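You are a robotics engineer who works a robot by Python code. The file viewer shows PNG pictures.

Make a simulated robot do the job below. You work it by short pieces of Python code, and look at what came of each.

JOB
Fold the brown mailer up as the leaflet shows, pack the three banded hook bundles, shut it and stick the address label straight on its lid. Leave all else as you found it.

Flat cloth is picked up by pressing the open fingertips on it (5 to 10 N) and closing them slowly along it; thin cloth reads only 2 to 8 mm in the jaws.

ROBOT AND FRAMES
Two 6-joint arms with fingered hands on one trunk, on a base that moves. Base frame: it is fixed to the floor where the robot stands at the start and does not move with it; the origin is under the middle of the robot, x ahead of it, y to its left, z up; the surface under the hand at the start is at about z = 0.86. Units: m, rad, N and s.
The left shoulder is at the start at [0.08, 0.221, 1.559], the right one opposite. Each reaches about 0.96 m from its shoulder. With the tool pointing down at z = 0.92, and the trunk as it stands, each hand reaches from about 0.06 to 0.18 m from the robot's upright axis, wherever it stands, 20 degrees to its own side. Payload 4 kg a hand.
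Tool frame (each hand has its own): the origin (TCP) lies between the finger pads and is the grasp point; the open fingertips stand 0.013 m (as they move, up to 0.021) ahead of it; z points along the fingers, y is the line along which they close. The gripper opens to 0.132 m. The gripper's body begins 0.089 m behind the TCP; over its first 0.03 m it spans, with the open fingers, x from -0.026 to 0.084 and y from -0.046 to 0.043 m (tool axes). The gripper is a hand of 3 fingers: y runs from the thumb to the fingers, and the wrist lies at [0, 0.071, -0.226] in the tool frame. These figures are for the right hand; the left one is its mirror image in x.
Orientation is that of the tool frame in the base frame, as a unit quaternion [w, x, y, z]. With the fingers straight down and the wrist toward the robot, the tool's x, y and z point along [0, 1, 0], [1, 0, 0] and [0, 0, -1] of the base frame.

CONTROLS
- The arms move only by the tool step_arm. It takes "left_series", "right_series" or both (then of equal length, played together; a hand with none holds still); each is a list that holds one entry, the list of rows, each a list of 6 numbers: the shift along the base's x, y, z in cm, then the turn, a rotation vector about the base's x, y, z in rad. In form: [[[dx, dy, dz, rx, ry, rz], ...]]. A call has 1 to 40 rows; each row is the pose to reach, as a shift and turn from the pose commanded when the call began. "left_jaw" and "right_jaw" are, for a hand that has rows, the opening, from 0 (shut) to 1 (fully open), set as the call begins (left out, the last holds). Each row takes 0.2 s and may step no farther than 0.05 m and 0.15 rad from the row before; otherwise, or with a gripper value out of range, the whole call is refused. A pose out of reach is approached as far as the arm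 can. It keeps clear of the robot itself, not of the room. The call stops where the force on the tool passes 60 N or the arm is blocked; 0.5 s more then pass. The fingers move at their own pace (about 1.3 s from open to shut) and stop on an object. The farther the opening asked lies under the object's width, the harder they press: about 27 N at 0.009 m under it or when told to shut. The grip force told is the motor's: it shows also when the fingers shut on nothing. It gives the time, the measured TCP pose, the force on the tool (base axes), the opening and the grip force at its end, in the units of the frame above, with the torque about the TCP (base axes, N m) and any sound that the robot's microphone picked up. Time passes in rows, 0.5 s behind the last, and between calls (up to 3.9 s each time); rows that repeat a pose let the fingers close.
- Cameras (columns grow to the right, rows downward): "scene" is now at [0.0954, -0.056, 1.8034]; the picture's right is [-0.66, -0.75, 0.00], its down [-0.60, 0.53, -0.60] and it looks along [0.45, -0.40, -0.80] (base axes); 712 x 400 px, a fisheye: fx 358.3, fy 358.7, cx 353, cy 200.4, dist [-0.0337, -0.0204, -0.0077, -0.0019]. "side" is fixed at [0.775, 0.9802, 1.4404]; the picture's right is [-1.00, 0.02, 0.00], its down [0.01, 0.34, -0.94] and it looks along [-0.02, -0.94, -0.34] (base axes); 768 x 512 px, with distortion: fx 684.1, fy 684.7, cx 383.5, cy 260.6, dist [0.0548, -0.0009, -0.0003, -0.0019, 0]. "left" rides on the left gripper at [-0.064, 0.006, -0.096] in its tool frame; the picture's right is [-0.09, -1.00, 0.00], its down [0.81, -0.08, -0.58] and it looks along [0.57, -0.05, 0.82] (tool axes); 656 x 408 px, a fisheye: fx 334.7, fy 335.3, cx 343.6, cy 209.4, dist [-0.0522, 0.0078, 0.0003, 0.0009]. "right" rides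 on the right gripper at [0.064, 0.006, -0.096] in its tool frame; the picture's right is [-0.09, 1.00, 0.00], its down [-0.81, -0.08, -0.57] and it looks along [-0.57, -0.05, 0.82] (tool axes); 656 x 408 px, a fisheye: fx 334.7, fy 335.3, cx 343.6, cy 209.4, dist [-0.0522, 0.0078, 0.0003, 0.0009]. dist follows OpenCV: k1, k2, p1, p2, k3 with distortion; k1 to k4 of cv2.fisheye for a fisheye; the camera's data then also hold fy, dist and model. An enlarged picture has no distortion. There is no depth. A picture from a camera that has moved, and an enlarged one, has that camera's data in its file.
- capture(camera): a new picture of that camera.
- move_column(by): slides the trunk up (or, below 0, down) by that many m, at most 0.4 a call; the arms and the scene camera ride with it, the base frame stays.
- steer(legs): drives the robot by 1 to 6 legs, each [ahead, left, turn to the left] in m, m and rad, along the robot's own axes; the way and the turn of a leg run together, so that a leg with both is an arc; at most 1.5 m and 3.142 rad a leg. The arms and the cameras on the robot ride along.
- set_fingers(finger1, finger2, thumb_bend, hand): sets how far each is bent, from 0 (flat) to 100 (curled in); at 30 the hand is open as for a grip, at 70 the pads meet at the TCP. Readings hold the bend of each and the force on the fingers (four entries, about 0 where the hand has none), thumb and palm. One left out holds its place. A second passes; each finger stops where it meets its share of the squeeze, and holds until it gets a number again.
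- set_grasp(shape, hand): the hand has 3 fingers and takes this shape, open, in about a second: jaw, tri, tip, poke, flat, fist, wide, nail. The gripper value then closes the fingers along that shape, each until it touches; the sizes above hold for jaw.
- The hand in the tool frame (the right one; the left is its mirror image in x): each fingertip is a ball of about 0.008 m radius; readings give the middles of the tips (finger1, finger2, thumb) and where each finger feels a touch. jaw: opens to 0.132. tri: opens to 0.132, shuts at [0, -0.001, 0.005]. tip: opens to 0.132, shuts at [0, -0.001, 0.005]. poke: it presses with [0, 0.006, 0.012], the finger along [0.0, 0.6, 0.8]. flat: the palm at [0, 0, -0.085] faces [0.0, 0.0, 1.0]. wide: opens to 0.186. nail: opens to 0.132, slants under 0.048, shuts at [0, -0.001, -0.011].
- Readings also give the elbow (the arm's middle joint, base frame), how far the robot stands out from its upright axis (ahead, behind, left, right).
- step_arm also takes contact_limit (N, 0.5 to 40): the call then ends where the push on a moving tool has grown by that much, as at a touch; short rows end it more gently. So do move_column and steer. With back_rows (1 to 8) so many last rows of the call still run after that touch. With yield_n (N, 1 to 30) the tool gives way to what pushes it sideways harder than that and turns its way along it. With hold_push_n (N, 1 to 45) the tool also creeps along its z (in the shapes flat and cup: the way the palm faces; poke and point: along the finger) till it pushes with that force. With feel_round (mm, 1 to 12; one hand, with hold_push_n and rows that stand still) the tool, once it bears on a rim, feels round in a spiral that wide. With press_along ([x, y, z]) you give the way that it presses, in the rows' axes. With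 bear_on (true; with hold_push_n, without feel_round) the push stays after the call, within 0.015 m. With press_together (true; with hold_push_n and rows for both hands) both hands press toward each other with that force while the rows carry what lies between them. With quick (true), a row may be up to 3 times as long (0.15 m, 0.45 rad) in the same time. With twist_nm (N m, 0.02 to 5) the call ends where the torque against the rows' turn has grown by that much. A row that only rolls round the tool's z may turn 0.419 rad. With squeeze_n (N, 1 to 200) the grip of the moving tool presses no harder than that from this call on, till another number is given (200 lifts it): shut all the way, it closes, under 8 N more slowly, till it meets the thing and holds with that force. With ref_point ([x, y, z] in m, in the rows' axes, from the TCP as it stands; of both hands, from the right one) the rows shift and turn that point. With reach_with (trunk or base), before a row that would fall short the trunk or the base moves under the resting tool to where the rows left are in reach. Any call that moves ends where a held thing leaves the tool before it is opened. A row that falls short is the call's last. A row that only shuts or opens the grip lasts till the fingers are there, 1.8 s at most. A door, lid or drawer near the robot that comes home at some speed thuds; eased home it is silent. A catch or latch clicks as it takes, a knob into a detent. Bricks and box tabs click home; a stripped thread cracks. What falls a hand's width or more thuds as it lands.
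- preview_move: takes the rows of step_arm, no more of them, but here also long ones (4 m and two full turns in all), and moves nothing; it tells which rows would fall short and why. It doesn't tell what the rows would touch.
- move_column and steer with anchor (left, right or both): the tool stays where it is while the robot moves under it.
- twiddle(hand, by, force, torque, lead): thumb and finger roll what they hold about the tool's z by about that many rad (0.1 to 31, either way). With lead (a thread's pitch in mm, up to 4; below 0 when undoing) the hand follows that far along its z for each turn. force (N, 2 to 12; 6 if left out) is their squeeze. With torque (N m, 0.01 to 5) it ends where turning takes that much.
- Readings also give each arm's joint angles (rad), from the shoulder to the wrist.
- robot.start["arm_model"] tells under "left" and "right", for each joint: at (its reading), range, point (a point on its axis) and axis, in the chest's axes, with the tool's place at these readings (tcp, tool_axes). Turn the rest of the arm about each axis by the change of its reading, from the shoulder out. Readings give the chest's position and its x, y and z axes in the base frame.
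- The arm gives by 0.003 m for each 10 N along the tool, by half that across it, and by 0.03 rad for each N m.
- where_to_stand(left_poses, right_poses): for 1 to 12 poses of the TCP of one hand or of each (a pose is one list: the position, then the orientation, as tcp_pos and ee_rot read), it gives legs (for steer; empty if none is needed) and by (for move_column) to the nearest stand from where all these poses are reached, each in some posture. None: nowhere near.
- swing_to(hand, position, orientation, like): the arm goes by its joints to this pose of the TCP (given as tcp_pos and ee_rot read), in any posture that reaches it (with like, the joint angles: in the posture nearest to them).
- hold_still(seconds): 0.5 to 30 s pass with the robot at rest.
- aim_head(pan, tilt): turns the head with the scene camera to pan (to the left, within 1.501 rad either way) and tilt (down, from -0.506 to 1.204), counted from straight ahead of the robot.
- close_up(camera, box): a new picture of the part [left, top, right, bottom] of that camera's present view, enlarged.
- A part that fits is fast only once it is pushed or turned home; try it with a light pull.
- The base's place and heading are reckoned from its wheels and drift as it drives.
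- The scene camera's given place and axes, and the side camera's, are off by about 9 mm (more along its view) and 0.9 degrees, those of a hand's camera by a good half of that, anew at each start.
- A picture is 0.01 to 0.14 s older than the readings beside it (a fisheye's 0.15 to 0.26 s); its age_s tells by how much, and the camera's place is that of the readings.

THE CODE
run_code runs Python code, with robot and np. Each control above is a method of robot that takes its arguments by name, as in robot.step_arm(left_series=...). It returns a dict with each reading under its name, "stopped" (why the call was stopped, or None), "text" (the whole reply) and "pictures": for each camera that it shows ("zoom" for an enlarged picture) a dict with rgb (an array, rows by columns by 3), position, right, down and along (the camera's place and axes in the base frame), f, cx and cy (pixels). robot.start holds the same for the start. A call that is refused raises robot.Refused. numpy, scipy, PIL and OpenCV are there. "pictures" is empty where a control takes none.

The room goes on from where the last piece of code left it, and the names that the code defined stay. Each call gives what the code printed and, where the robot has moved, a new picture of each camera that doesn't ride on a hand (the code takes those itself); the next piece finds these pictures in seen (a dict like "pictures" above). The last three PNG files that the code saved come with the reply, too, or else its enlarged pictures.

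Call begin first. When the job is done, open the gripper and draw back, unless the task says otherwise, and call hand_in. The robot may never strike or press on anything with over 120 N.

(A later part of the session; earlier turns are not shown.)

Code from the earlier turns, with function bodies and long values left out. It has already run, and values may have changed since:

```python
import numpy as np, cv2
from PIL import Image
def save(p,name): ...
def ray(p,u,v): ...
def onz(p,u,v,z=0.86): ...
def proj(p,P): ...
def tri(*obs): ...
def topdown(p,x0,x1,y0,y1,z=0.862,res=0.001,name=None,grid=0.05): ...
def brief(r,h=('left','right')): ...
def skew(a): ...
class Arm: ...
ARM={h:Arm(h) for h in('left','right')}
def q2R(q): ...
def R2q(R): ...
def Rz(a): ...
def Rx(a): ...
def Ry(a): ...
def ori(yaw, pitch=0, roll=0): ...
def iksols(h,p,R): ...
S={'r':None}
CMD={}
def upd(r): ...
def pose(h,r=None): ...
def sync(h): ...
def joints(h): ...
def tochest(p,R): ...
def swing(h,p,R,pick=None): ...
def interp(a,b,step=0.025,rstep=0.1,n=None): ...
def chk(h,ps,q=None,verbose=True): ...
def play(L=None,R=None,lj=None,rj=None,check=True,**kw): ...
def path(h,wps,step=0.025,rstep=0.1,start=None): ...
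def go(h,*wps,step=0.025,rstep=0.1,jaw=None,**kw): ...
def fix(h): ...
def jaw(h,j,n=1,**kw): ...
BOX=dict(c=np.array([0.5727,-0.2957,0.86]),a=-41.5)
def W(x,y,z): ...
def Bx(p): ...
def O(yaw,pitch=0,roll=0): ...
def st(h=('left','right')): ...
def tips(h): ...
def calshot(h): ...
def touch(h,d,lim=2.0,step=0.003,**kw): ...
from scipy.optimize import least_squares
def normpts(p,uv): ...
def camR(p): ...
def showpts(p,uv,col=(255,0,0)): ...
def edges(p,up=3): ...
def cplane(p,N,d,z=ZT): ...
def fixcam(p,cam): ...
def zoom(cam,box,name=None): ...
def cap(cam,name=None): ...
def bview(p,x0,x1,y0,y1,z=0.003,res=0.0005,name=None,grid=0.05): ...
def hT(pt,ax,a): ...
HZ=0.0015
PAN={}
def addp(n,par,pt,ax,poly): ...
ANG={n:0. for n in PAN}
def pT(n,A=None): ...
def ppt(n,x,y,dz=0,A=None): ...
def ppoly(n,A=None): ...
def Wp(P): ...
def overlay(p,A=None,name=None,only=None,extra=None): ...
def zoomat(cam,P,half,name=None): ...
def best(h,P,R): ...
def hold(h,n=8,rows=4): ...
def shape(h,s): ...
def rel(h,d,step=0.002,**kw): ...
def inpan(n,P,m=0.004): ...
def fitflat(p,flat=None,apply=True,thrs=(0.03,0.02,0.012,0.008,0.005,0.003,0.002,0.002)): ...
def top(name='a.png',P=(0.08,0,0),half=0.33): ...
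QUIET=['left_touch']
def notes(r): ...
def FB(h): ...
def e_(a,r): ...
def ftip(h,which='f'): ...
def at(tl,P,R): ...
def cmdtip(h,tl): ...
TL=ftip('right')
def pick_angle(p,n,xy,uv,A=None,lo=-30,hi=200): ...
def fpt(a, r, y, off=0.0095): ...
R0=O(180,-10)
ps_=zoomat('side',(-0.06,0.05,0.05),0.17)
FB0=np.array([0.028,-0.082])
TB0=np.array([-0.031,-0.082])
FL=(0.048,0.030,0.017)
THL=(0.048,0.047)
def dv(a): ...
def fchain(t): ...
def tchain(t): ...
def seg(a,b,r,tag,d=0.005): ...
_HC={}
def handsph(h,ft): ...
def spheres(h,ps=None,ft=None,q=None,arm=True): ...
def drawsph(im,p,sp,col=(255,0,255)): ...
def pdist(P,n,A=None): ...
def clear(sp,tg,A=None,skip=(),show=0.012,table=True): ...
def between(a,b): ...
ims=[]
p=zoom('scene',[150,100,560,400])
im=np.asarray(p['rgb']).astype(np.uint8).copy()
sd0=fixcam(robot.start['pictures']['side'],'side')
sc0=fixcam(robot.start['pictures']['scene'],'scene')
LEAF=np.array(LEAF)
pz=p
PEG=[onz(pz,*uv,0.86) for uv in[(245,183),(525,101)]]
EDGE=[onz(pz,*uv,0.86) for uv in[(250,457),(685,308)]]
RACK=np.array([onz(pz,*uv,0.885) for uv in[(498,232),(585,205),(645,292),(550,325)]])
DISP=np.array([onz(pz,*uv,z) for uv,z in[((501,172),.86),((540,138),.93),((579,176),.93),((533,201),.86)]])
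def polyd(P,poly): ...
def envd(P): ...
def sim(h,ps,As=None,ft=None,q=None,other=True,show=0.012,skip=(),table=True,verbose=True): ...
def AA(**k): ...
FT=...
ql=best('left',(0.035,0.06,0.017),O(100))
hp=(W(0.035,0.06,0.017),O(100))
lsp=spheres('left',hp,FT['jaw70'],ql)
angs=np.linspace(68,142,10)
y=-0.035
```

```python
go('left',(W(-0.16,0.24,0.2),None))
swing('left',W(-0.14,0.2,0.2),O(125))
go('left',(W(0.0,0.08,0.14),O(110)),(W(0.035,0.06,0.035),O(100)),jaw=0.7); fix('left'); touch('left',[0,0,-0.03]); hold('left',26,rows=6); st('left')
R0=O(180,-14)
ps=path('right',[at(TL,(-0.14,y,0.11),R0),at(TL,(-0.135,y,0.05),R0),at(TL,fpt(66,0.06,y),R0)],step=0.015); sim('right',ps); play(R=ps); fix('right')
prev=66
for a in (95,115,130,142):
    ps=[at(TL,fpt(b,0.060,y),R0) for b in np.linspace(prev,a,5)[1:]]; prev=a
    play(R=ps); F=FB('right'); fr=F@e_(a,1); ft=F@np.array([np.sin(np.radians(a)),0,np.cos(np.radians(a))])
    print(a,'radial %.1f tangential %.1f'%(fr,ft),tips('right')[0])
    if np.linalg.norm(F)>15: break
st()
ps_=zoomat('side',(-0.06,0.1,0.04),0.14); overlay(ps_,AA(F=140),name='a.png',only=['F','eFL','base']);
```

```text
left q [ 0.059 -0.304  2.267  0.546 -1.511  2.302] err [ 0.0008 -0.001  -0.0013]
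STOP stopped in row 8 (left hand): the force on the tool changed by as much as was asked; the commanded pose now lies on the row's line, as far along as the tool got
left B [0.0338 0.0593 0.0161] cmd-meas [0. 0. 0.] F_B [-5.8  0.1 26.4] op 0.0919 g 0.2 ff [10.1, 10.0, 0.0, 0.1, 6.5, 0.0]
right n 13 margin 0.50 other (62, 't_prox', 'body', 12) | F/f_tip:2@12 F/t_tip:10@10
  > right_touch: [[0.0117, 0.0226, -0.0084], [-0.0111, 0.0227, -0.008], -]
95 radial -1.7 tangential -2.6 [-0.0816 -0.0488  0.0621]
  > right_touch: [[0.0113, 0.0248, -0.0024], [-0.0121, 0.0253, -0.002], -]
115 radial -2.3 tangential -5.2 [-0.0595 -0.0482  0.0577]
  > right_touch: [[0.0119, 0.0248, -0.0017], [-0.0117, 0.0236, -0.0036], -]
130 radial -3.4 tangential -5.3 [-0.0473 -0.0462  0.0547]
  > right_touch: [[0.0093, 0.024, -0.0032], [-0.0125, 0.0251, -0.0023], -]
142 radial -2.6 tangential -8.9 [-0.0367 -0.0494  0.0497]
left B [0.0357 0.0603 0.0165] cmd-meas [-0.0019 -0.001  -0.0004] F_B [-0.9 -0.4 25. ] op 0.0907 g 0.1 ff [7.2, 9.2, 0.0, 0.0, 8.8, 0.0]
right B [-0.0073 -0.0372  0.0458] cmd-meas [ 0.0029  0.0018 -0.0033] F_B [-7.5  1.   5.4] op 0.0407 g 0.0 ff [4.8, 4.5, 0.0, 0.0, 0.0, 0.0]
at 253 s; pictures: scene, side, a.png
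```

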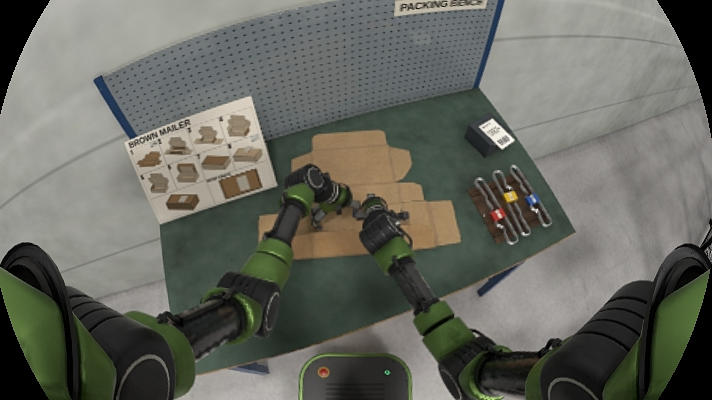

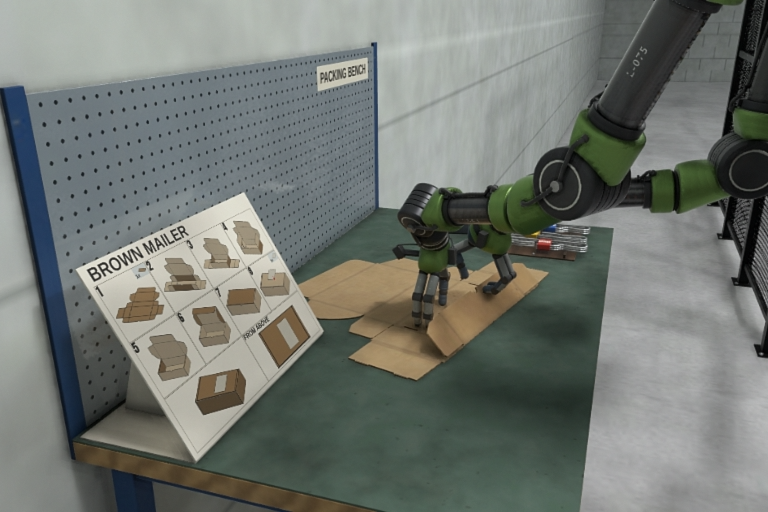

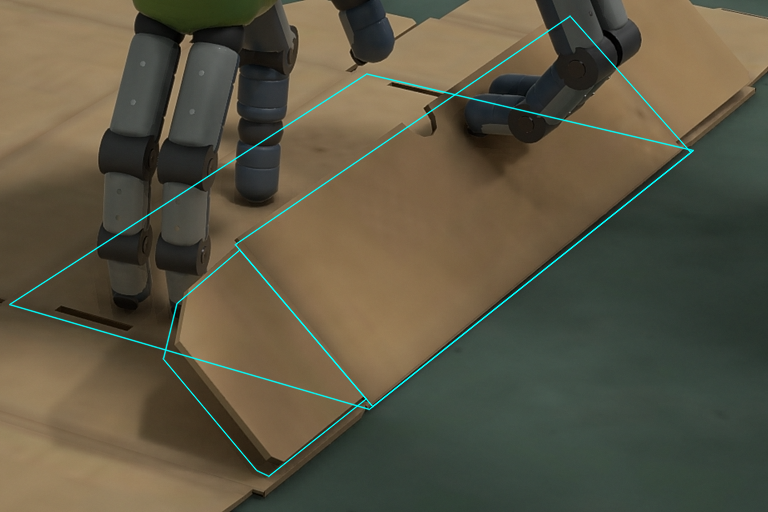

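```python
upd(robot.hold_still(seconds=2)); st('right')
go('right',*[at(TL,fpt(a,0.06,y),R0) for a in(125,110,95,78)],at(TL,(-0.115,y,0.11),R0),step=0.015); st('right')
def fitang(p,obs,free,A=None,pose_=False,apply=True):
    # obs: (picture or None, panel, x, y, dz, u, v)
    A=dict(A or ANG); b0=(BOX['c'].copy(),BOX['a'])
    def f(x):
        for n,v in zip(free,x): A[n]=v
        if pose_: BOX['c']=b0[0]+np.r_[x[-3:-1]/1000,0]; BOX['a']=b0[1]+x[-1]
        out=[]
        for o in obs:
            pp=o[0] or p; out+=list(proj(pp,Wp(ppt(o[1],o[2],o[3],o[4],A)))[0]-o[5:7])
        return np.r_[out,0.01*(x-x0)]
    x0=np.array([A[n] for n in free]+([0,0,0] if pose_ else []),float); s=least_squares(f,x0); e=f(s.x)
    print({n:round(A[n],1) for n in free},'pose',s.x[len(free):],'res px',e[:2*len(obs)].round(1))
    if apply: ANG.update(A)
    else: BOX['c'],BOX['a']=b0
ps_=zoomat('side',(-0.06,0.1,0.04),0.14); overlay(ps_,AA(F=90),name='a.png',only=['F','eFL','base']);
```

```text
right B [-0.0069 -0.0372  0.0463] cmd-meas [ 0.0025  0.0018 -0.0038] F_B [-7.3  0.   6.8] op 0.0401 g 0.0 ff [4.8, 5.3, 0.1, 0.0, 0.1, 0.0]
right B [-0.0853 -0.0343  0.108 ] cmd-meas [ 0.0009 -0.0011 -0.0014] F_B [0.6 0.1 0.2] op 0.0401 g 0.1 ff [0.0, 0.0, 0.0, 0.0, 0.0, 0.0]
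at 257 s; pictures: scene, side, a.png
```

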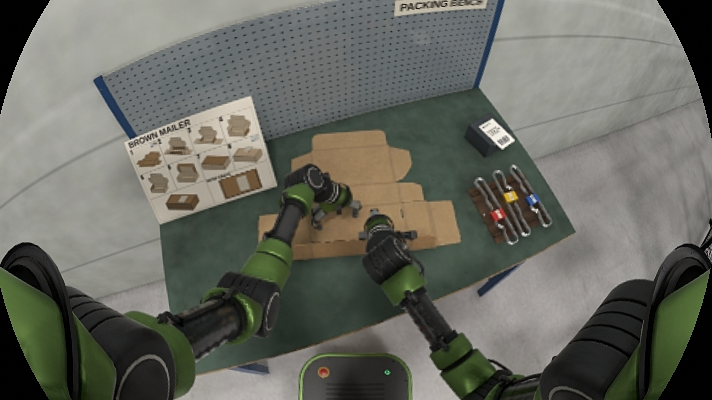

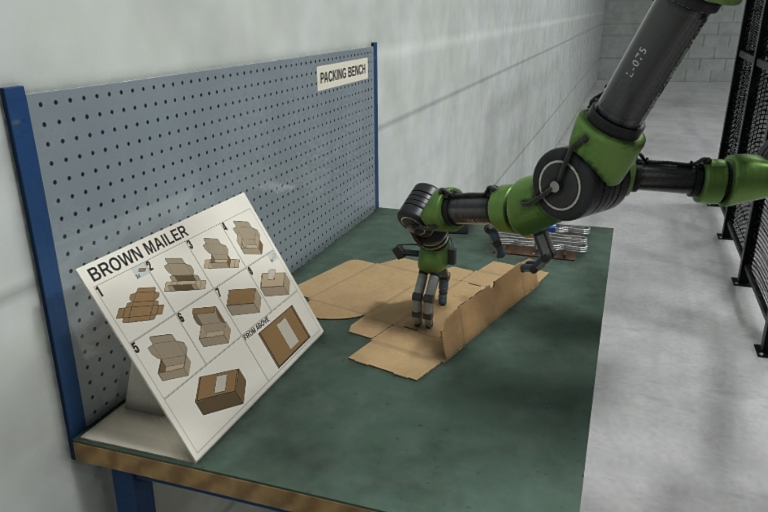

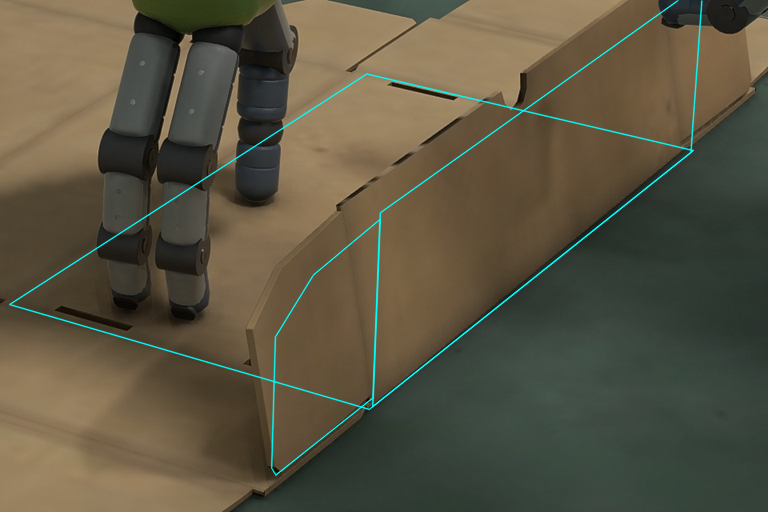

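```python
ANG['F']=102
print('robot in box frame',Bx(S['r']['chest position']),BOX)
def best2(h,ps,dx=0,dz=0,seed=None):
    p,R=ps; hd=S['r']['robot x, y, heading'][2]; p=p-np.array([dx*np.cos(hd),dx*np.sin(hd),dz])
    pc,Rc=tochest(p,R); so=[]
    for s in ([[0,0.3,1.0,0.6,-1.1,1.8],[0,0.3,1.0,-0.6,-1.1,-1.8],[0,0.5,1,0,-1.5,0],[0,.5,1,1.2,-1.3,-1],[0,.5,1,-1.2,-1.3,1]] if seed is None else [seed]):
        q,e=ARM[h].ik(pc,Rc,s,it=40)
        if e<1e-3 and q[4]<0.3: so.append(q)
    return max(so,key=ARM[h].margin) if so else None
def mg(h,ps,**k):
    q=best2(h,ps,**k); return '  - ' if q is None else '%.2f'%ARM[h].margin(q)
for dx in(0,0.06,0.12):
  for dz in(0,-0.1,-0.2):
    print(dx,dz,'hold lid',mg('left',(W(0.21,0.03,0.017),O(100)),dx=dx,dz=dz),'nail flap',mg('right',at(TL,(0.245,-0.2,0.009),O(-90,-14)),dx=dx,dz=dz),
      'under',mg('right',at(TL,(0.245,-0.12,0.06),O(-90,-55)),dx=dx,dz=dz),'hold base',mg('left',(W(-0.02,0.06,0.017),O(100)),dx=dx,dz=dz),'hold side',mg('left',(W(0.0,0.25,0.017),O(120)),dx=dx,dz=dz),'tuckside',mg('right',at(TL,(0.33,-0.13,0.009),O(-90,-14)),dx=dx,dz=dz))
```

```text
robot in box frame [-0.5365  0.0511  0.6997] {'c': array([ 0.5914, -0.3062,  0.8598]), 'a': -35.976854588776156}
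0 0 hold lid   -  nail flap   -  under   -  hold base 0.88 hold side 0.81 tuckside   - 
0 -0.1 hold lid   -  nail flap   -  under   -  hold base 0.64 hold side 0.58 tuckside   - 
0 -0.2 hold lid 0.53 nail flap   -  under   -  hold base 0.40 hold side 0.35 tuckside   - 
0.06 0 hold lid   -  nail flap   -  under   -  hold base 0.88 hold side 0.77 tuckside   - 
0.06 -0.1 hold lid 0.66 nail flap   -  under   -  hold base 0.64 hold side 0.54 tuckside   - 
0.06 -0.2 hold lid 0.59 nail flap   -  under   -  hold base 0.39 hold side 0.31 tuckside   - 
0.12 0 hold lid 0.53 nail flap   -  under   -  hold base 0.90 hold side 0.75 tuckside   - 
0.12 -0.1 hold lid 0.73 nail flap   -  under   -  hold base 0.66 hold side 0.52 tuckside   - 
0.12 -0.2 hold lid 0.50 nail flap 0.28 under 0.20 hold base 0.41 hold side 0.28 tuckside   -
at 257 s; pictures: none, as the robot has not moved
```

```python
go('right',(W(-0.14,-0.2,0.16),O(160,-10)),(W(-0.2,-0.33,0.2),O(140,0)))
sync('left'); rel('left',[0,0,0.025],step=0.01); sync('left')
go('left',(W(0.03,0.0,0.035),O(95)),jaw=1.0); fix('left'); touch('left',[0,0,-0.03]); hold('left',10); st('left')
p0,R0=CMD['left']
ps=interp((p0,R0),(p0+Rz(BOX['a'])@np.array([-0.03,0,0]),R0),0.004); play(L=ps,hold_push_n=10,bear_on=True); st('left')
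FLAT=[n for n in PAN if n not in('F','eFL','eFR')]
p=top(); fitflat(p,FLAT,thrs=(0.04,0.03,0.02,0.012,0.008,0.005,0.003,0.002,0.002)); overlay(p,name='a.png'); st('left')
```

```text
STOP stopped in row 8 (left hand): the force on the tool changed by as much as was asked; the commanded pose now lies on the row's line, as far along as the tool got
left B [ 0.0288 -0.0019  0.0134] cmd-meas [0. 0. 0.] F_B [-3.   1.9 12.6] op 0.1313 g 0.0 ff [3.3, 2.6, 0.1, 0.0, 6.1, 0.0]
left B [ 0.0015 -0.0004  0.0146] cmd-meas [0. 0. 0.] F_B [2.8 0.3 9. ] op 0.1312 g 0.0 ff [2.2, 2.8, 0.0, 0.0, 4.1, 0.1]
fit: shift [-0.0042 -0.0008] turn 0.82 inliers 0.61 rms 0.0004
left B [0.0056 0.0003 0.0146] cmd-meas [0. 0. 0.] F_B [2.9 0.3 9. ] op 0.1312 g 0.0 ff [2.2, 2.8, 0.0, 0.0, 4.1, 0.1]
at 270 s; pictures: scene, side, a.png
```

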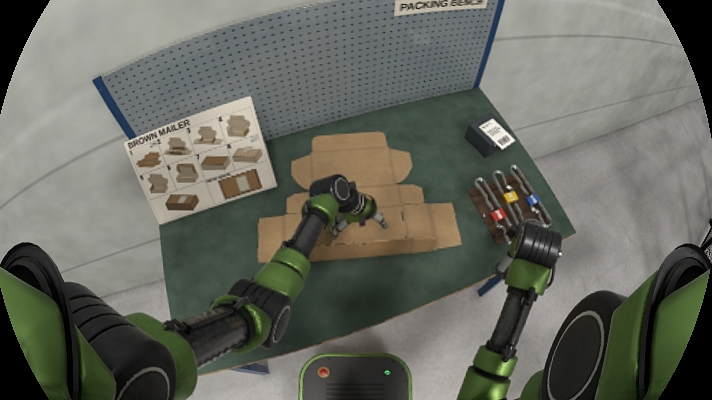

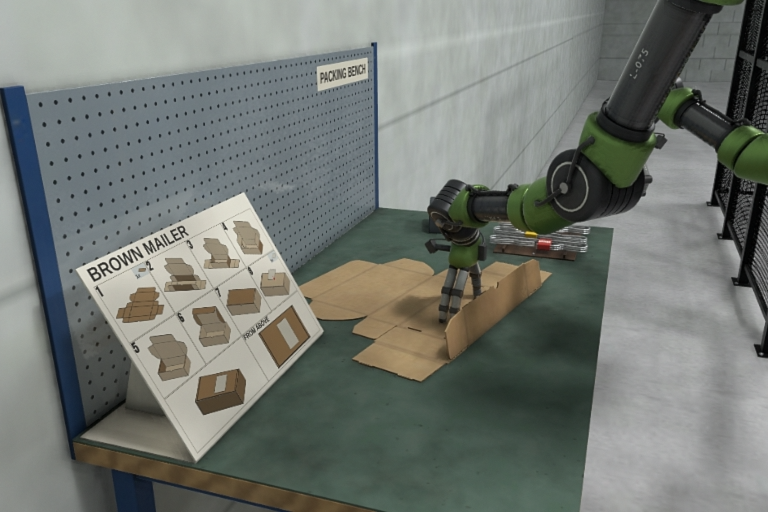

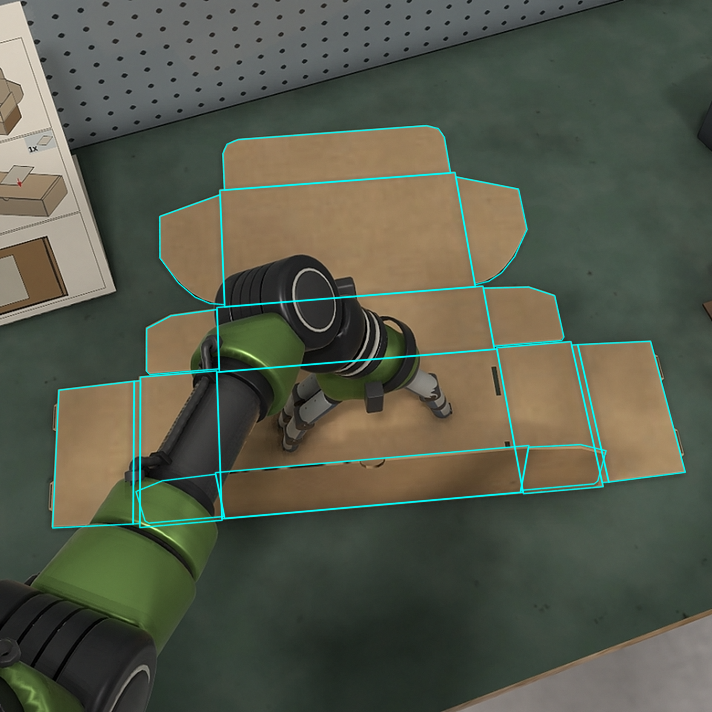

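```python
sync('left'); rel('left',[0,0,0.025],step=0.01); sync('left'); go('left',(W(0.0,0.05,0.13),O(100)),(W(-0.08,0.27,0.17),O(120)))
b0=dict(c=BOX['c'].copy(),a=BOX['a']); rx,ry,hd=S['r']['robot x, y, heading']
def cand(d,l,a): return np.r_[np.array([rx,ry])+(Rz(np.degrees(hd))@np.array([d,l,0]))[:2],0.8598],a
en=np.array([0.925,-0.380]); 
def edged(P): return (np.array(P)[...,:2]-EDGE[0][:2])@en
for d,l,a in[(0.40,0.03,-41),(0.40,0.03,-50),(0.37,0.03,-45),(0.42,0.06,-55),(0.38,0.08,-50)]:
  BOX['c'],BOX['a']=cand(d,l,a)
  for dz in(0,-0.1):
    print(d,l,a,dz,'hold lid',mg('left',(W(0.21,0.03,0.017),O(100)),dz=dz),'nail flap',mg('right',at(TL,(0.245,-0.2,0.009),O(-90,-14)),dz=dz),
      'under',mg('right',at(TL,(0.245,-0.12,0.06),O(-90,-55)),dz=dz),'hold base',mg('left',(W(-0.02,0.06,0.017),O(100)),dz=dz),'hold side',mg('left',(W(0.0,0.25,0.017),O(120)),dz=dz),'edge',edged(Wp([[-0.0765,-0.14,0],[-0.07,-0.296,0]])),'peg/leaf',round(envd(Wp(ppoly('dL')))['leaflet'].min(),3))
BOX.update(b0)
```

```text
0.4 0.03 -41 0 hold lid 0.66 nail flap   -  under   -  hold base 0.79 hold side 0.62 edge [ 0.0163 -0.0275] peg/leaf 0.035
0.4 0.03 -41 -0.1 hold lid 0.64 nail flap 0.48 under   -  hold base 0.56 hold side 0.40 edge [ 0.0163 -0.0275] peg/leaf 0.035
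0.4 0.03 -50 0 hold lid 0.43 nail flap 0.29 under   -  hold base 0.67 hold side 0.55 edge [ 0.0008 -0.0659] peg/leaf 0.078
0.4 0.03 -50 -0.1 hold lid 0.61 nail flap 0.48 under 0.36 hold base 0.44 hold side 0.33 edge [ 0.0008 -0.0659] peg/leaf 0.078
0.37 0.03 -45 0 hold lid 0.81 nail flap 0.40 under   -  hold base 0.75 hold side 0.57 edge [-0.0194 -0.0735] peg/leaf 0.059
0.37 0.03 -45 -0.1 hold lid 0.60 nail flap 0.44 under 0.31 hold base 0.53 hold side 0.35 edge [-0.0194 -0.0735] peg/leaf 0.059
0.42 0.06 -55 0 hold lid   -  nail flap 0.50 under   -  hold base 0.54 hold side 0.50 edge [ 0.0221 -0.0566] peg/leaf 0.063
0.42 0.06 -55 -0.1 hold lid 0.58 nail flap 0.56 under 0.47 hold base 0.32 hold side 0.27 edge [ 0.0221 -0.0566] peg/leaf 0.063
0.38 0.08 -50 0 hold lid 0.74 nail flap 0.64 under   -  hold base 0.57 hold side 0.46 edge [-0.0022 -0.0688] peg/leaf 0.029
0.38 0.08 -50 -0.1 hold lid 0.51 nail flap 0.53 under 0.45 hold base 0.35 hold side 0.23 edge [-0.0022 -0.0688] peg/leaf 0.029
at 275 s; pictures: scene, side
```

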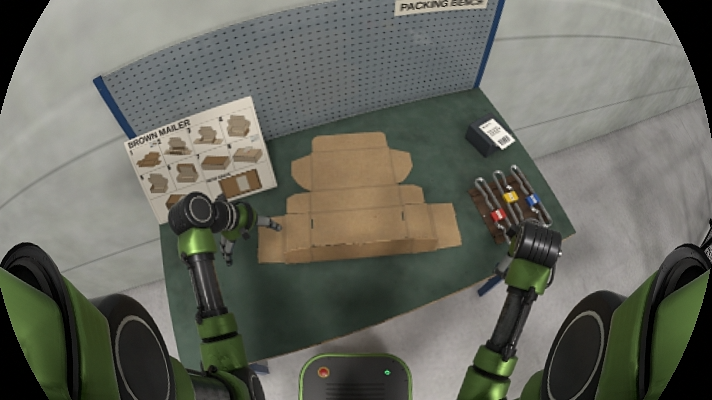

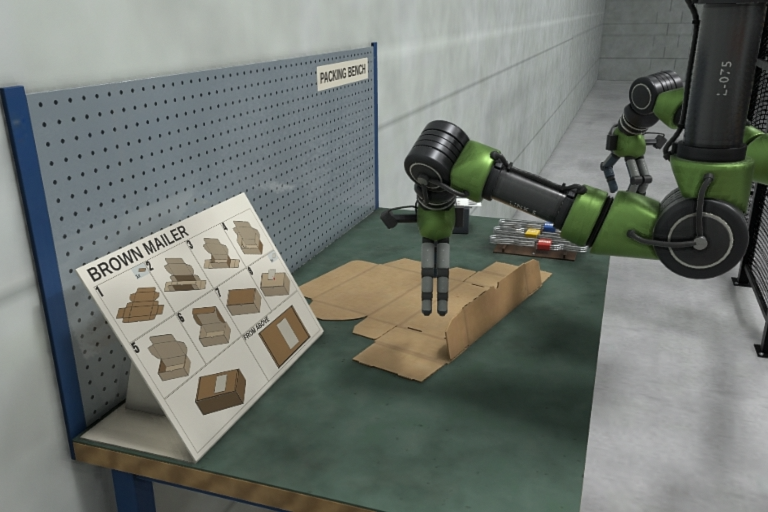

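```python
shape('right','jaw'); jaw('right',0.3); print(S['r']['right_fingertips'])
R0=O(180,6)
ps=path('right',[(W(-0.08,-0.05,0.14),O(175,3)),(W(-0.062,-0.04,0.10),R0),(W(-0.0665,-0.04,0.056),R0)],step=0.02); sim('right',ps); play(R=ps); fix('right')
jaw('right',0.0,n=6,squeeze_n=14); st('right'); print(S['r']['right_fingertips'])
def carry(h,c1,a1,step=0.012,rstep=0.04,lift=0.0,**kw):
    p0,R0=CMD[h]; c0,a0=BOX['c'].copy(),BOX['a']; loc=Rz(a0).T@(p0-c0)
    n=int(max(np.linalg.norm(c1-c0)/step,abs(np.radians(a1-a0))/rstep))+1
    ps=[(c0+(c1-c0)*t+Rz(a0+(a1-a0)*t)@loc+[0,0,lift],Rz((a1-a0)*t)@R0) for t in np.linspace(0,1,n+1)[1:]]
    r=play(L=ps,**kw) if h=='left' else play(R=ps,**kw)
    if not r['stopped']: BOX['c'],BOX['a']=np.array(c1),a1
    return r
c1,a1=cand(0.43,0.03,-45); carry('right',c1,a1,lift=0.001); st('right')
jaw('right',0.3,n=3); rel('right',[0,0,0.06],step=0.02); go('right',(W(-0.1,-0.3,0.17),O(150)))
p=top(); fitflat(p,FLAT); overlay(p,name='a.png'); print(BOX)
```

```text
[[0.0123, 0.0275, 0.0046], [-0.0118, 0.0279, 0.0047], [0.0, -0.0305, 0.0044]]
right n 22 margin 0.11 other (192, 'box', 't_tip', 21) | 
  > right_touch: [[0.0115, 0.0008, 0.0062], [-0.0127, 0.0011, 0.0049], [-0.0001, -0.0021, 0.0032]]
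right B [-0.0685 -0.0397  0.056 ] cmd-meas [ 0.002  -0.0003  0.    ] F_B [-0.2 -0.  -0.3] op 0.0 g 14.0 ff [8.3, 5.8, 0.0, 0.0, 14.1, 0.1]
[[0.0119, 0.0068, 0.0061], [-0.0125, 0.0062, 0.0045], [-0.0003, -0.0083, 0.0041]]
  > right_touch: [[0.0115, 0.0004, 0.0054], [-0.0123, 0.0026, 0.0047], [0.0007, -0.0016, 0.004]]
right B [-0.0675 -0.0393  0.0589] cmd-meas [ 0.001  -0.0007 -0.0019] F_B [-0.   0.4 -0.8] op 0.0 g 13.8 ff [7.9, 6.3, 0.0, 0.0, 14.3, 0.0]
fit: shift [0.0037 0.0019] turn 2.22 inliers 0.89 rms 0.0003
{'c': array([ 0.5371, -0.2156,  0.8598]), 'a': -42.77556899317163}
at 294 s; pictures: scene, side, a.png
```

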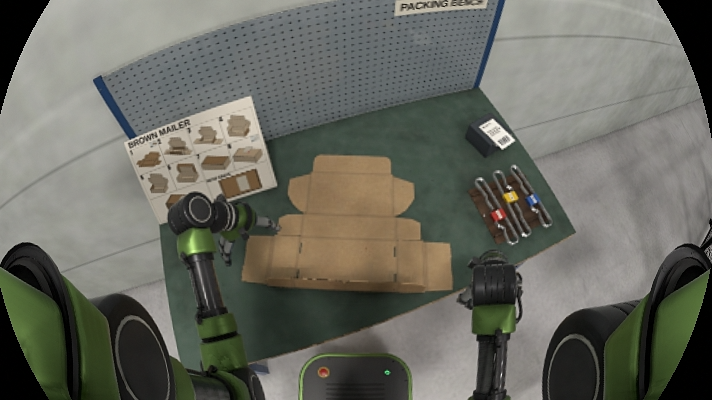

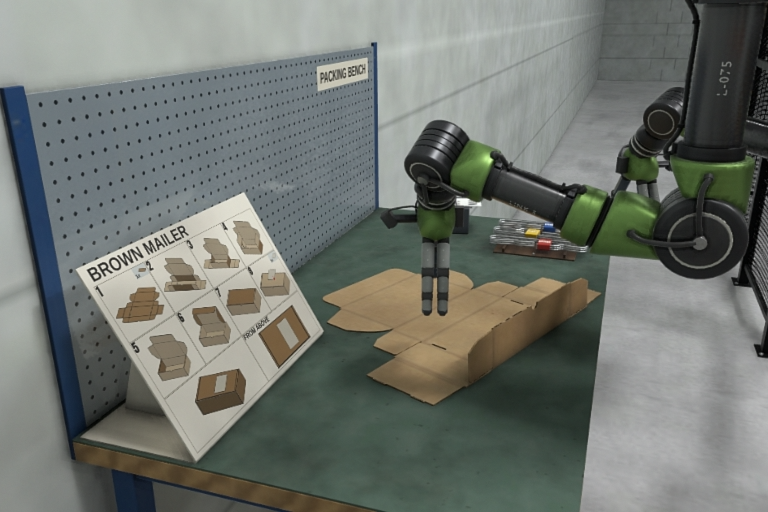

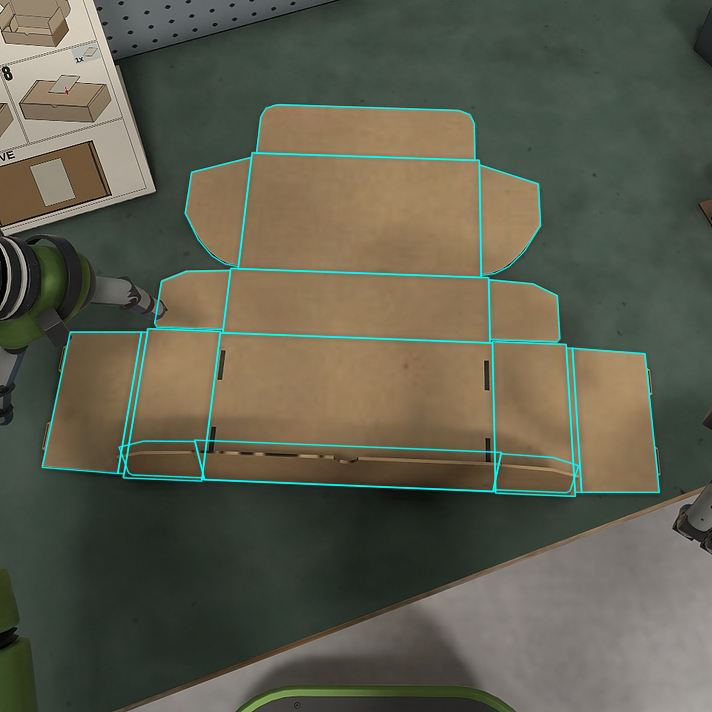

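```python
ANG.update(F=93,eFL=-5,eFR=-5)
go('right',(W(-0.02,-0.3,0.17),O(150))); go('left',(W(0.0,0.2,0.15),O(125)))
r=upd(robot.steer(legs=[[0.06,0,0]],anchor='both')); notes(r); print(r['stopped'],r['robot x, y, heading'])
sync('left'); sync('right')
r=swing('right',W(0.03,-0.27,0.17),O(-130))
r=upd(robot.move_column(by=-0.08,anchor='both')); notes(r); print(r['stopped'],r['chest position']); sync('left'); sync('right'); st()
print(joints('left'),joints('right'))
p=top(); fitflat(p,FLAT); overlay(p,name='a.png'); print(BOX)
ps_=zoomat('side',(0.05,0.05,0.03),0.3); overlay(ps_,name='b.png');
```

```text
None [0.2296, 0.0081, -0.715]
right q [ 0.274 -0.257  2.14   0.613 -1.532  2.117] err [0.0004 0.     0.0004]
None [0.2356, 0.008, 1.4806]
left B [-0.0001  0.2027  0.1466] cmd-meas [0. 0. 0.] F_B [-0.4 -0.1 -0.5] op 0.1315 g 0.0 ff [0.0, 0.0, 0.0, 0.1, 0.0, 0.1]
right B [ 0.0295 -0.2694  0.1705] cmd-meas [0. 0. 0.] F_B [-1.1  0.5 -0.2] op 0.0397 g 0.0 ff [0.0, 0.0, 0.0, 0.0, 0.0, 0.0]
[ 0.253 -0.225  2.283  0.668 -1.749  2.128] [ 0.274 -0.182  2.32   0.623 -1.74   2.264]
fit: shift [-0.0016  0.    ] turn -0.01 inliers 0.81 rms 0.0002
{'c': array([ 0.536 , -0.2145,  0.8598]), 'a': -42.788029764340195}
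at 306 s; pictures: scene, side, a.png, b.png
```

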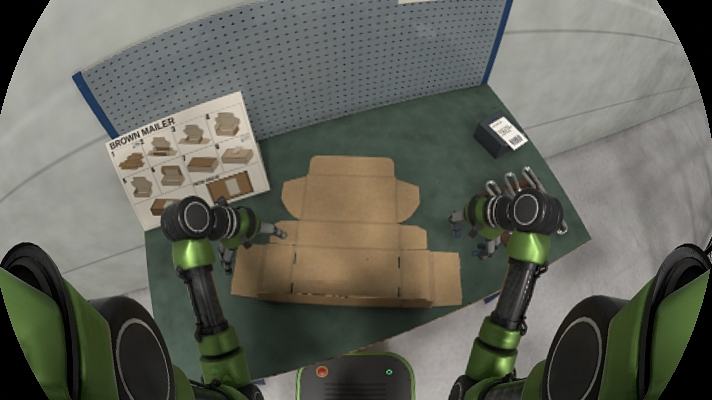

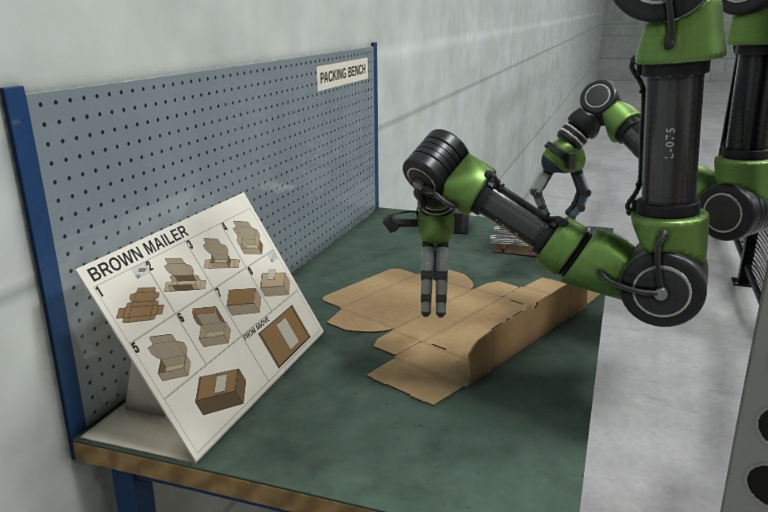

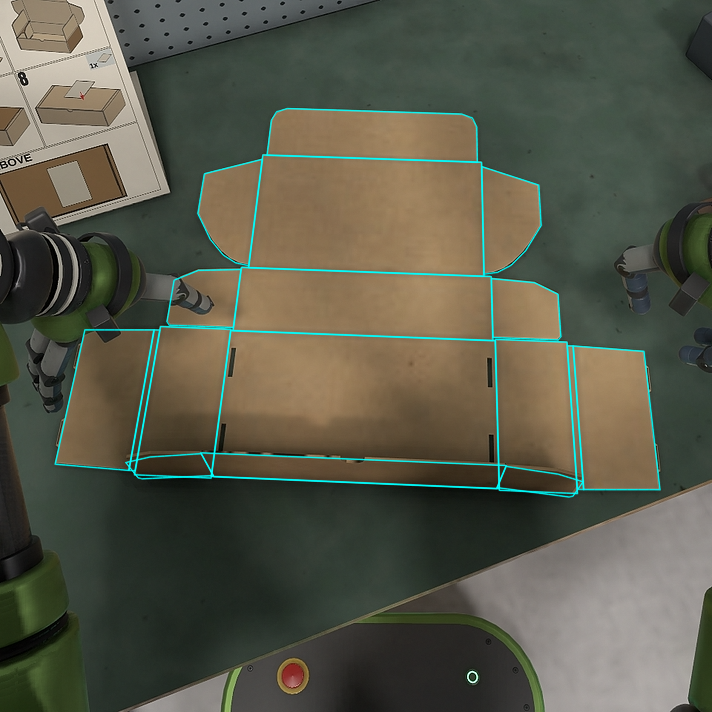

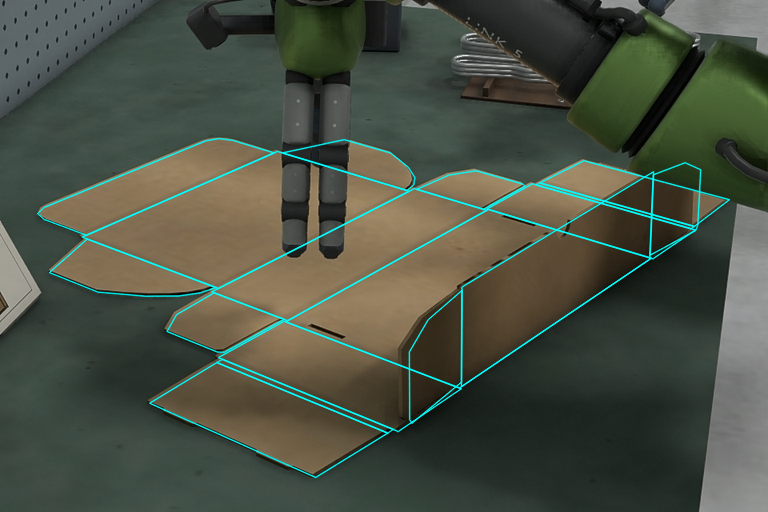

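```python
def putdown(h,P,R,j,n,via=(),hz=0.035):
    ps=path(h,list(via)+[(W(P[0],P[1],hz),R)]); ft=FT['jaw100'] if j>0.85 else FT['jaw70']
    if sim(h,ps,ft=ft*([-1,1,1] if h=='left' else 1)) is None: raise RuntimeError('ik')
    (play(L=ps,lj=j) if h=='left' else play(R=ps,rj=j)); fix(h); touch(h,[0,0,-0.03]); hold(h,n,rows=6); st(h)
def liftoff(h,d=0.025):
    sync(h); z0=CMD[h][0][2]; r=rel(h,[0,0,d],step=0.01)
    if r['stopped']: rel(h,[0,0,max(0.002,z0+d-CMD[h][0][2])],step=0.01)
def nail_engage(h,E,u,R,push=9,pre=0.0012):
    tl=ftip(h); E=np.array([E[0],E[1],0.]); u=np.array([u[0],u[1],0.])
    go(h,at(tl,E-0.017*u+[0,0,0.02],R),step=0.015); fix(h); touch(h,[0,0,-0.02]); rel(h,[0,0,-pre]); print(tips(h)[:2],FB(h))
    for k in range(12):
        rel(h,u*(0.008 if k==0 else 0.0017),step=0.002); f=-FB(h)@u; print(k,'push %.1f'%f,'Fz %.1f'%FB(h)[2],tips(h)[:2].mean(0))
        if f>push or tips(h)[:2,2].min()>0.0115: break
    return tl
def nail_lift(h,tl,u,R,L,angs,push=10,state=None):
    u=np.array([u[0],u[1],0.]); e=lambda a,r:-u*r*np.cos(np.radians(a))+np.array([0,0,r*np.sin(np.radians(a))])
    if state is None:
        c0=cmdtip(h,tl); c0[2]=0.0083; r0=L-0.0005*push; state=dict(c0=c0,r0=r0,rr=r0,prev=0)
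    s=state
    for a in angs:
        ps=[at(tl,s['c0']+e(b,s['rr'])-e(0,s['r0']),R) for b in np.linspace(s['prev'],a,3)[1:]]; s['prev']=a
        play(L=ps) if h=='left' else play(R=ps)
        F=FB(h); fr=F@e(a,1); ft=F@e(a+90,1); print(a,'radial %.1f tangential %.1f'%(fr,ft),tips(h)[:2].mean(0))
        if fr<2: print('lost'); break
        s['rr']+=np.clip((fr-push)*0.0004,-0.002,0.002)
    return s
QUIET[:]=['left_touch','right_touch']
putdown('left',(0.225,0.01),O(98),0.7,22,via=[(W(0.1,0.08,0.12),O(110))])
shape('right','nail'); jaw('right',0.31,n=3); TL=ftip('right'); print(TL)
RN=O(-90,-14)
ps=path('right',[at(TL,(0.245,-0.215,0.06),RN)]); sim('right',ps); play(R=ps)
TL=nail_engage('right',(0.245,-0.196),(0,1),RN,push=8)
cap('right','a.png'); st()
```

```text
left n 14 margin 0.29 other (236, 'body', 't_prox', 10) | 
STOP stopped in row 8 (left hand): the force on the tool changed by as much as was asked; the commanded pose now lies on the row's line, as far along as the tool got
left B [0.2233 0.0079 0.0165] cmd-meas [0. 0. 0.] F_B [-5.7  2.  21.9] op 0.0923 g 0.1 ff [6.3, 7.6, 0.0, 0.0, 8.1, 0.0]
[-0.0003  0.0288 -0.0104]
right n 11 margin 0.29 other (81, 't_prox', 't_prox', 10) | 
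STOP stopped in row 6 (right hand): the force on the tool changed by as much as was asked; the commanded pose now lies on the row's line, as far along as the tool got
[[ 0.257  -0.2114  0.0089]
 [ 0.2328 -0.2114  0.0084]] [0.5028 0.1929 1.6   ]
0 push 0.4 Fz 3.3 [ 0.2456 -0.2042  0.0087]
1 push 3.2 Fz 3.0 [ 0.2458 -0.2008  0.0075]
2 push 3.5 Fz 4.0 [ 0.245  -0.2022  0.0085]
3 push 5.0 Fz 3.4 [ 0.2445 -0.2029  0.0081]
4 push 8.3 Fz 3.8 [ 0.2445 -0.2027  0.0083]
left B [0.2243 0.0068 0.0159] cmd-meas [-0.001   0.0011  0.0006] F_B [-1.2  2.9 22.2] op 0.088 g 0.4 ff [2.5, 10.4, 0.1, 0.0, 8.7, 0.1]
right B [ 0.2448 -0.1707  0.0052] cmd-meas [-0.0011  0.0034 -0.001 ] F_B [-0.5 -8.3  3.8] op 0.0415 g 0.1 ff [4.9, 4.4, 0.0, 0.1, 0.1, 0.0]
at 330 s; pictures: scene, side, a.png
```

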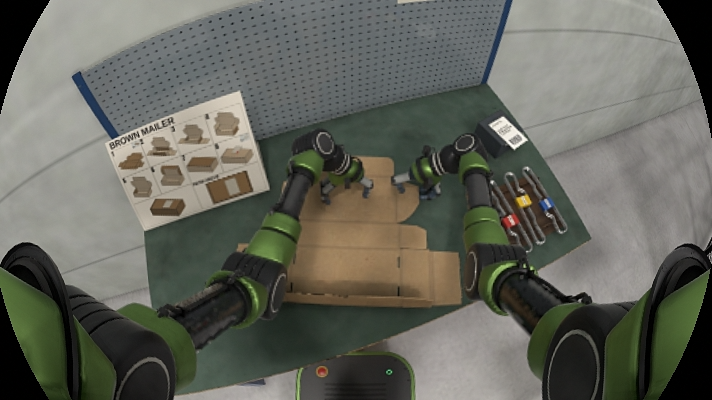

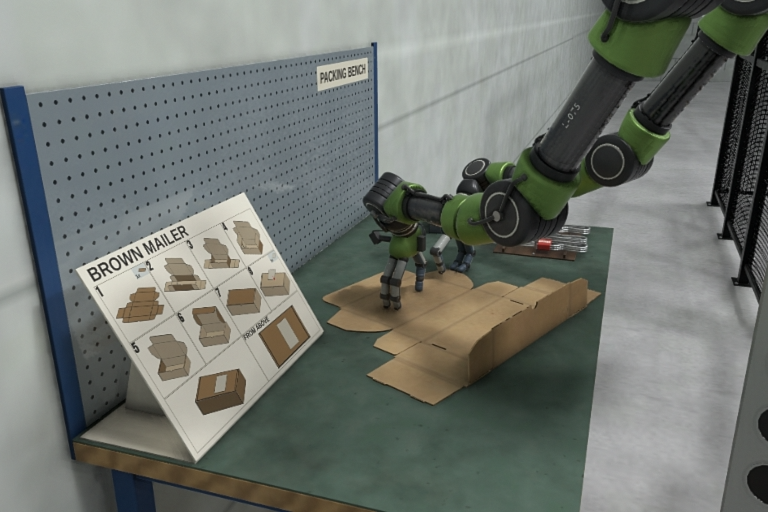

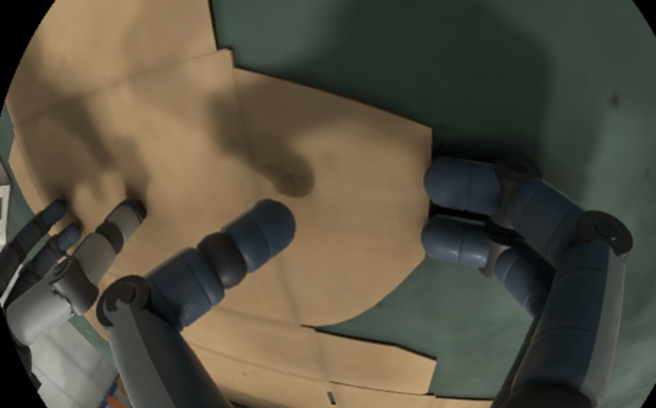

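```python
rel('right',[0,0.0017,0]); print(FB('right'))
stt=nail_lift('right',TL,(0,1),RN,0.067,(5,11,18,26,35,45),push=11)
cap('right','b.png')
rel('right',[0,-0.014,0.002],step=0.007); rel('right',[0,-0.03,0.0],step=0.012)
p=cap('right'); overlay(p,AA(dR=17),name='a.png',only=['dR','lid']); st()
```

```text
[ -1.2736 -10.9899   4.7   ]
5 radial 11.5 tangential -1.6 [ 0.2463 -0.1996  0.0106]
11 radial 11.6 tangential -1.7 [ 0.246  -0.1987  0.0202]
18 radial 13.6 tangential -2.1 [ 0.2462 -0.1967  0.0278]
26 radial 12.0 tangential -2.5 [ 0.2452 -0.1937  0.0381]
35 radial 8.4 tangential -1.4 [ 0.2453 -0.1861  0.0474]
45 radial 10.5 tangential -1.6 [ 0.2453 -0.1805  0.0551]
left B [0.2254 0.008  0.0168] cmd-meas [-0.0021 -0.0001 -0.0003] F_B [-1.3  2.6 21.3] op 0.0882 g 0.3 ff [2.8, 10.2, 0.0, 0.0, 8.8, 0.0]
right B [ 0.2434 -0.1923  0.0508] cmd-meas [0.0006 0.0002 0.0004] F_B [ 0.1 -0.3 -0.7] op 0.0402 g 0.0 ff [0.0, 0.0, 0.0, 0.0, 0.0, 0.0]
at 339 s; pictures: scene, side, b.png, a.png
```

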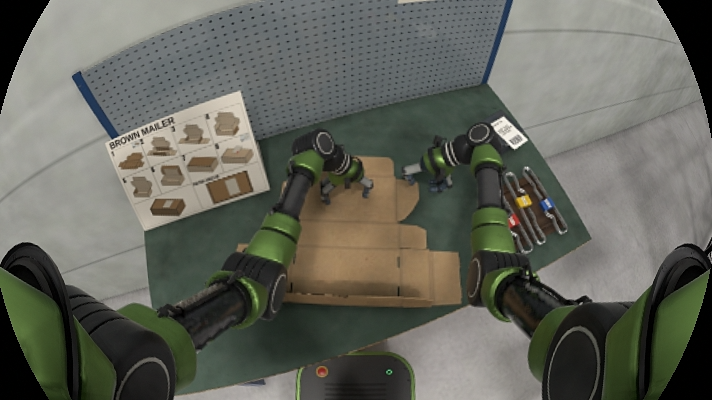

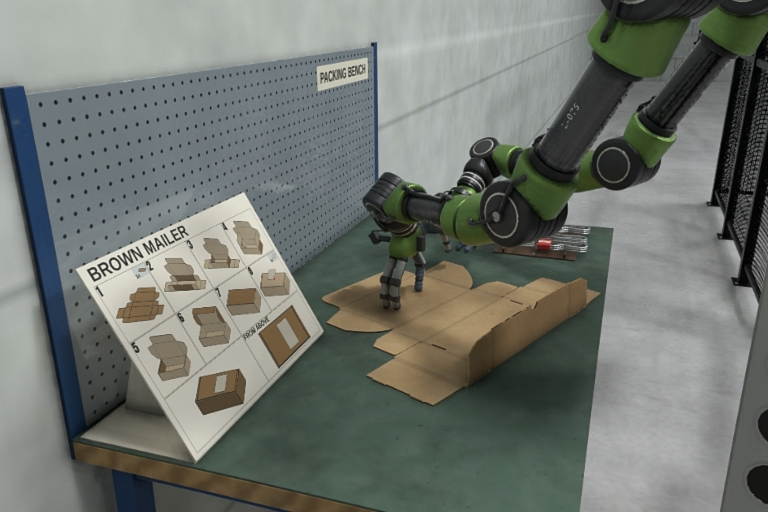

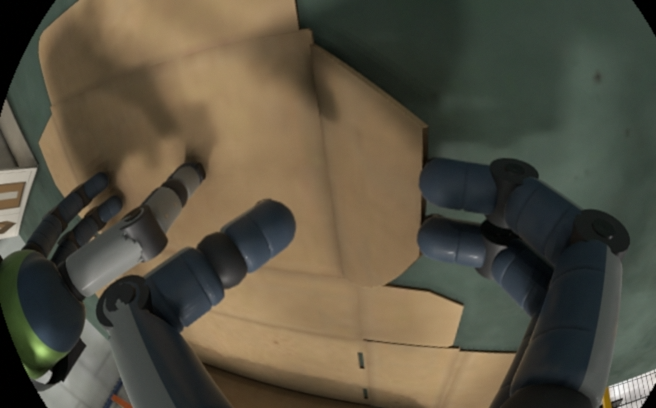

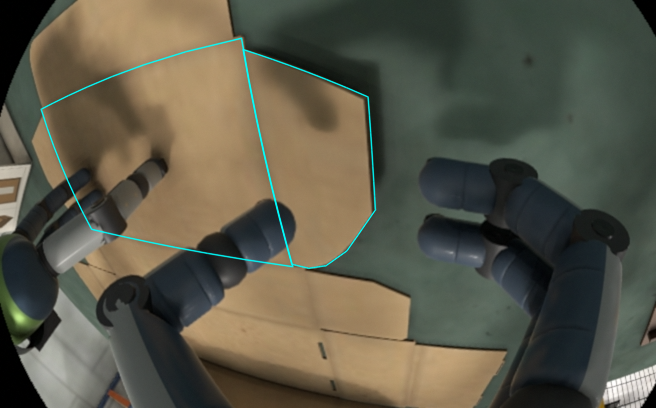

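```python
ANG['dR']=17
liftoff('left'); putdown('left',(-0.025,0.015),O(98),0.9,26,via=[(W(0.1,0.015,0.06),O(98))])
def lidpose(th,yy,pitch,rho,xf=0.25,tl=None):
    A=AA(B=th); T=pT('lid',A); d=np.radians(ANG['dR']); lever=max(0,-yy-0.1293)
    loc=np.array([xf,yy,HZ+lever*np.tan(d)-0.0097,1]); P=(T@loc)[:3]
    return at(TL if tl is None else tl,P,Rz(BOX['a'])@Ry(-rho)@ori(-90,pitch))
KEY=[(0,-0.182,-14,0),(5,-0.176,-16,2),(10,-0.168,-27,5),(16,-0.158,-38,10),(24,-0.148,-48,16),(40,-0.142,-52,28),(60,-0.142,-55,42),(75,-0.142,-55,52),(90,-0.142,-58,62),(105,-0.142,-60,72),(122,-0.142,-62,85)]
def keyat(th): K=np.array(KEY); return [np.interp(th,K[:,0],K[:,i]) for i in(1,2,3)]
def lp(th): return lidpose(th,*keyat(th))
q=None
for k in KEY:
    print(k[0],Bx(lp(k[0])[0]),end=' '); q=sim('right',[lp(k[0])],AA(B=k[0]),q=q); 
    if q is None: break
    print('      q',q,'left clear',clear(*spheres('left'),AA(B=k[0]),skip=('base',),table=False))
```

```text
> stopped in row 3 (left hand): the held thing left the tool; the commanded pose is now the measured one
STOP stopped in row 3 (left hand): the held thing left the tool; the commanded pose is now the measured one
left n 11 margin 0.51 other (88, 't_mid', 't_prox', 0) | 
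STOP stopped in row 8 (left hand): the force on the tool changed by as much as was asked; the commanded pose now lies on the row's line, as far along as the tool got
left B [-0.023   0.0108  0.0142] cmd-meas [0. 0. 0.] F_B [-4.4  0.3 27.4] op 0.1199 g 0.1 ff [10.2, 7.2, 0.1, 0.0, 9.8, 0.0]
0 [ 0.2502 -0.1515  0.0048] right n 1 margin 0.53 other (201, 'elbow', 'body', 0) | dR/f_mid:2@0 dR/f_tip:-1@0 dR/t_tip:12@0 lid/t_tip:12@0 table/f_mid:-1@0 table/f_tip:0@0
      q [ 0.0667  0.4965  0.8743  0.9477 -1.4795  1.3926] left clear {}
5 [ 0.2493 -0.1454  0.0191] right n 1 margin 0.51 other (199, 'elbow', 'body', 0) | dR/f_mid:-2@0 dR/f_prox:9@0 dR/f_tip:-2@0 lid/t_tip:12@0 table/f_mid:12@0
      q [ 0.0688  0.4547  0.9717  0.9816 -1.4992  1.4056] left clear {}
10 [ 0.2469 -0.1376  0.0375] right n 1 margin 0.45 other (209, 't_prox', 'cam', 0) | dR/f_mid:-2@0 dR/f_prox:3@0 dR/f_tip:-2@0
      q [ 0.1219  0.4332  0.9743  1.1685 -1.5528  1.3089] left clear {}
16 [ 0.2421 -0.1289  0.0579] right n 1 margin 0.39 other (202, 't_prox', 'cam', 0) | dR/f_mid:1@0 dR/f_prox:-4@0 dR/f_tip:-2@0
      q [ 0.164   0.4093  0.9642  1.3505 -1.6184  1.1828] left clear {}
24 [ 0.2329 -0.121   0.0824] right n 1 margin 0.30 other (194, 't_prox', 'cam', 0) | dR/f_mid:8@0 dR/f_prox:-8@0 dR/f_tip:-3@0 lid/f_tip:10@0
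      q [ 0.1919  0.3842  0.9631  1.5052 -1.7059  1.0633] left clear {}
40 [ 0.2057 -0.1161  0.1231] right n 1 margin 0.25 other (174, 't_prox', 'cam', 0) | dR/f_mid:10@0 dR/f_prox:-10@0 dR/f_tip:-3@0 lid/f_tip:4@0
      q [ 0.2081  0.2399  1.2321  1.5834 -1.7613  0.9896] left clear {}
60 [ 0.1567 -0.117   0.1621] right n 1 margin 0.17 other (148, 't_prox', 'body', 0) | dR/f_mid:9@0 dR/f_prox:-10@0 dR/f_tip:-4@0 lid/f_tip:4@0
      q [ 0.2444  0.0713  1.5037  1.6394 -1.8366  0.8603] left clear {}
75 [ 0.1133 -0.117   0.1786] right n 1 margin 0.13 other (121, 't_prox', 'body', 0) | dR/f_mid:7@0 dR/f_prox:-10@0 dR/f_tip:-5@0 lid/f_tip:4@0
      q [ 0.2745 -0.0669  1.6796  1.6406 -1.8749  0.7247] left clear {}
90 [ 0.0657 -0.1179  0.1841] right n 1 margin 0.03 other (102, 't_tip', 'body', 0) | dR/f_mid:7@0 dR/f_prox:-8@0 dR/f_tip:-6@0 lid/f_tip:4@0
      q [ 0.321  -0.1738  1.7536  1.6464 -1.9775  0.5253] left clear {}
105 [ 0.0185 -0.1186  0.1769] IK FAIL row 0 of 1 [ 0.3771 -0.2741  1.7842  1.5991 -2.0071  0.2727]
at 348 s; pictures: scene, side
```

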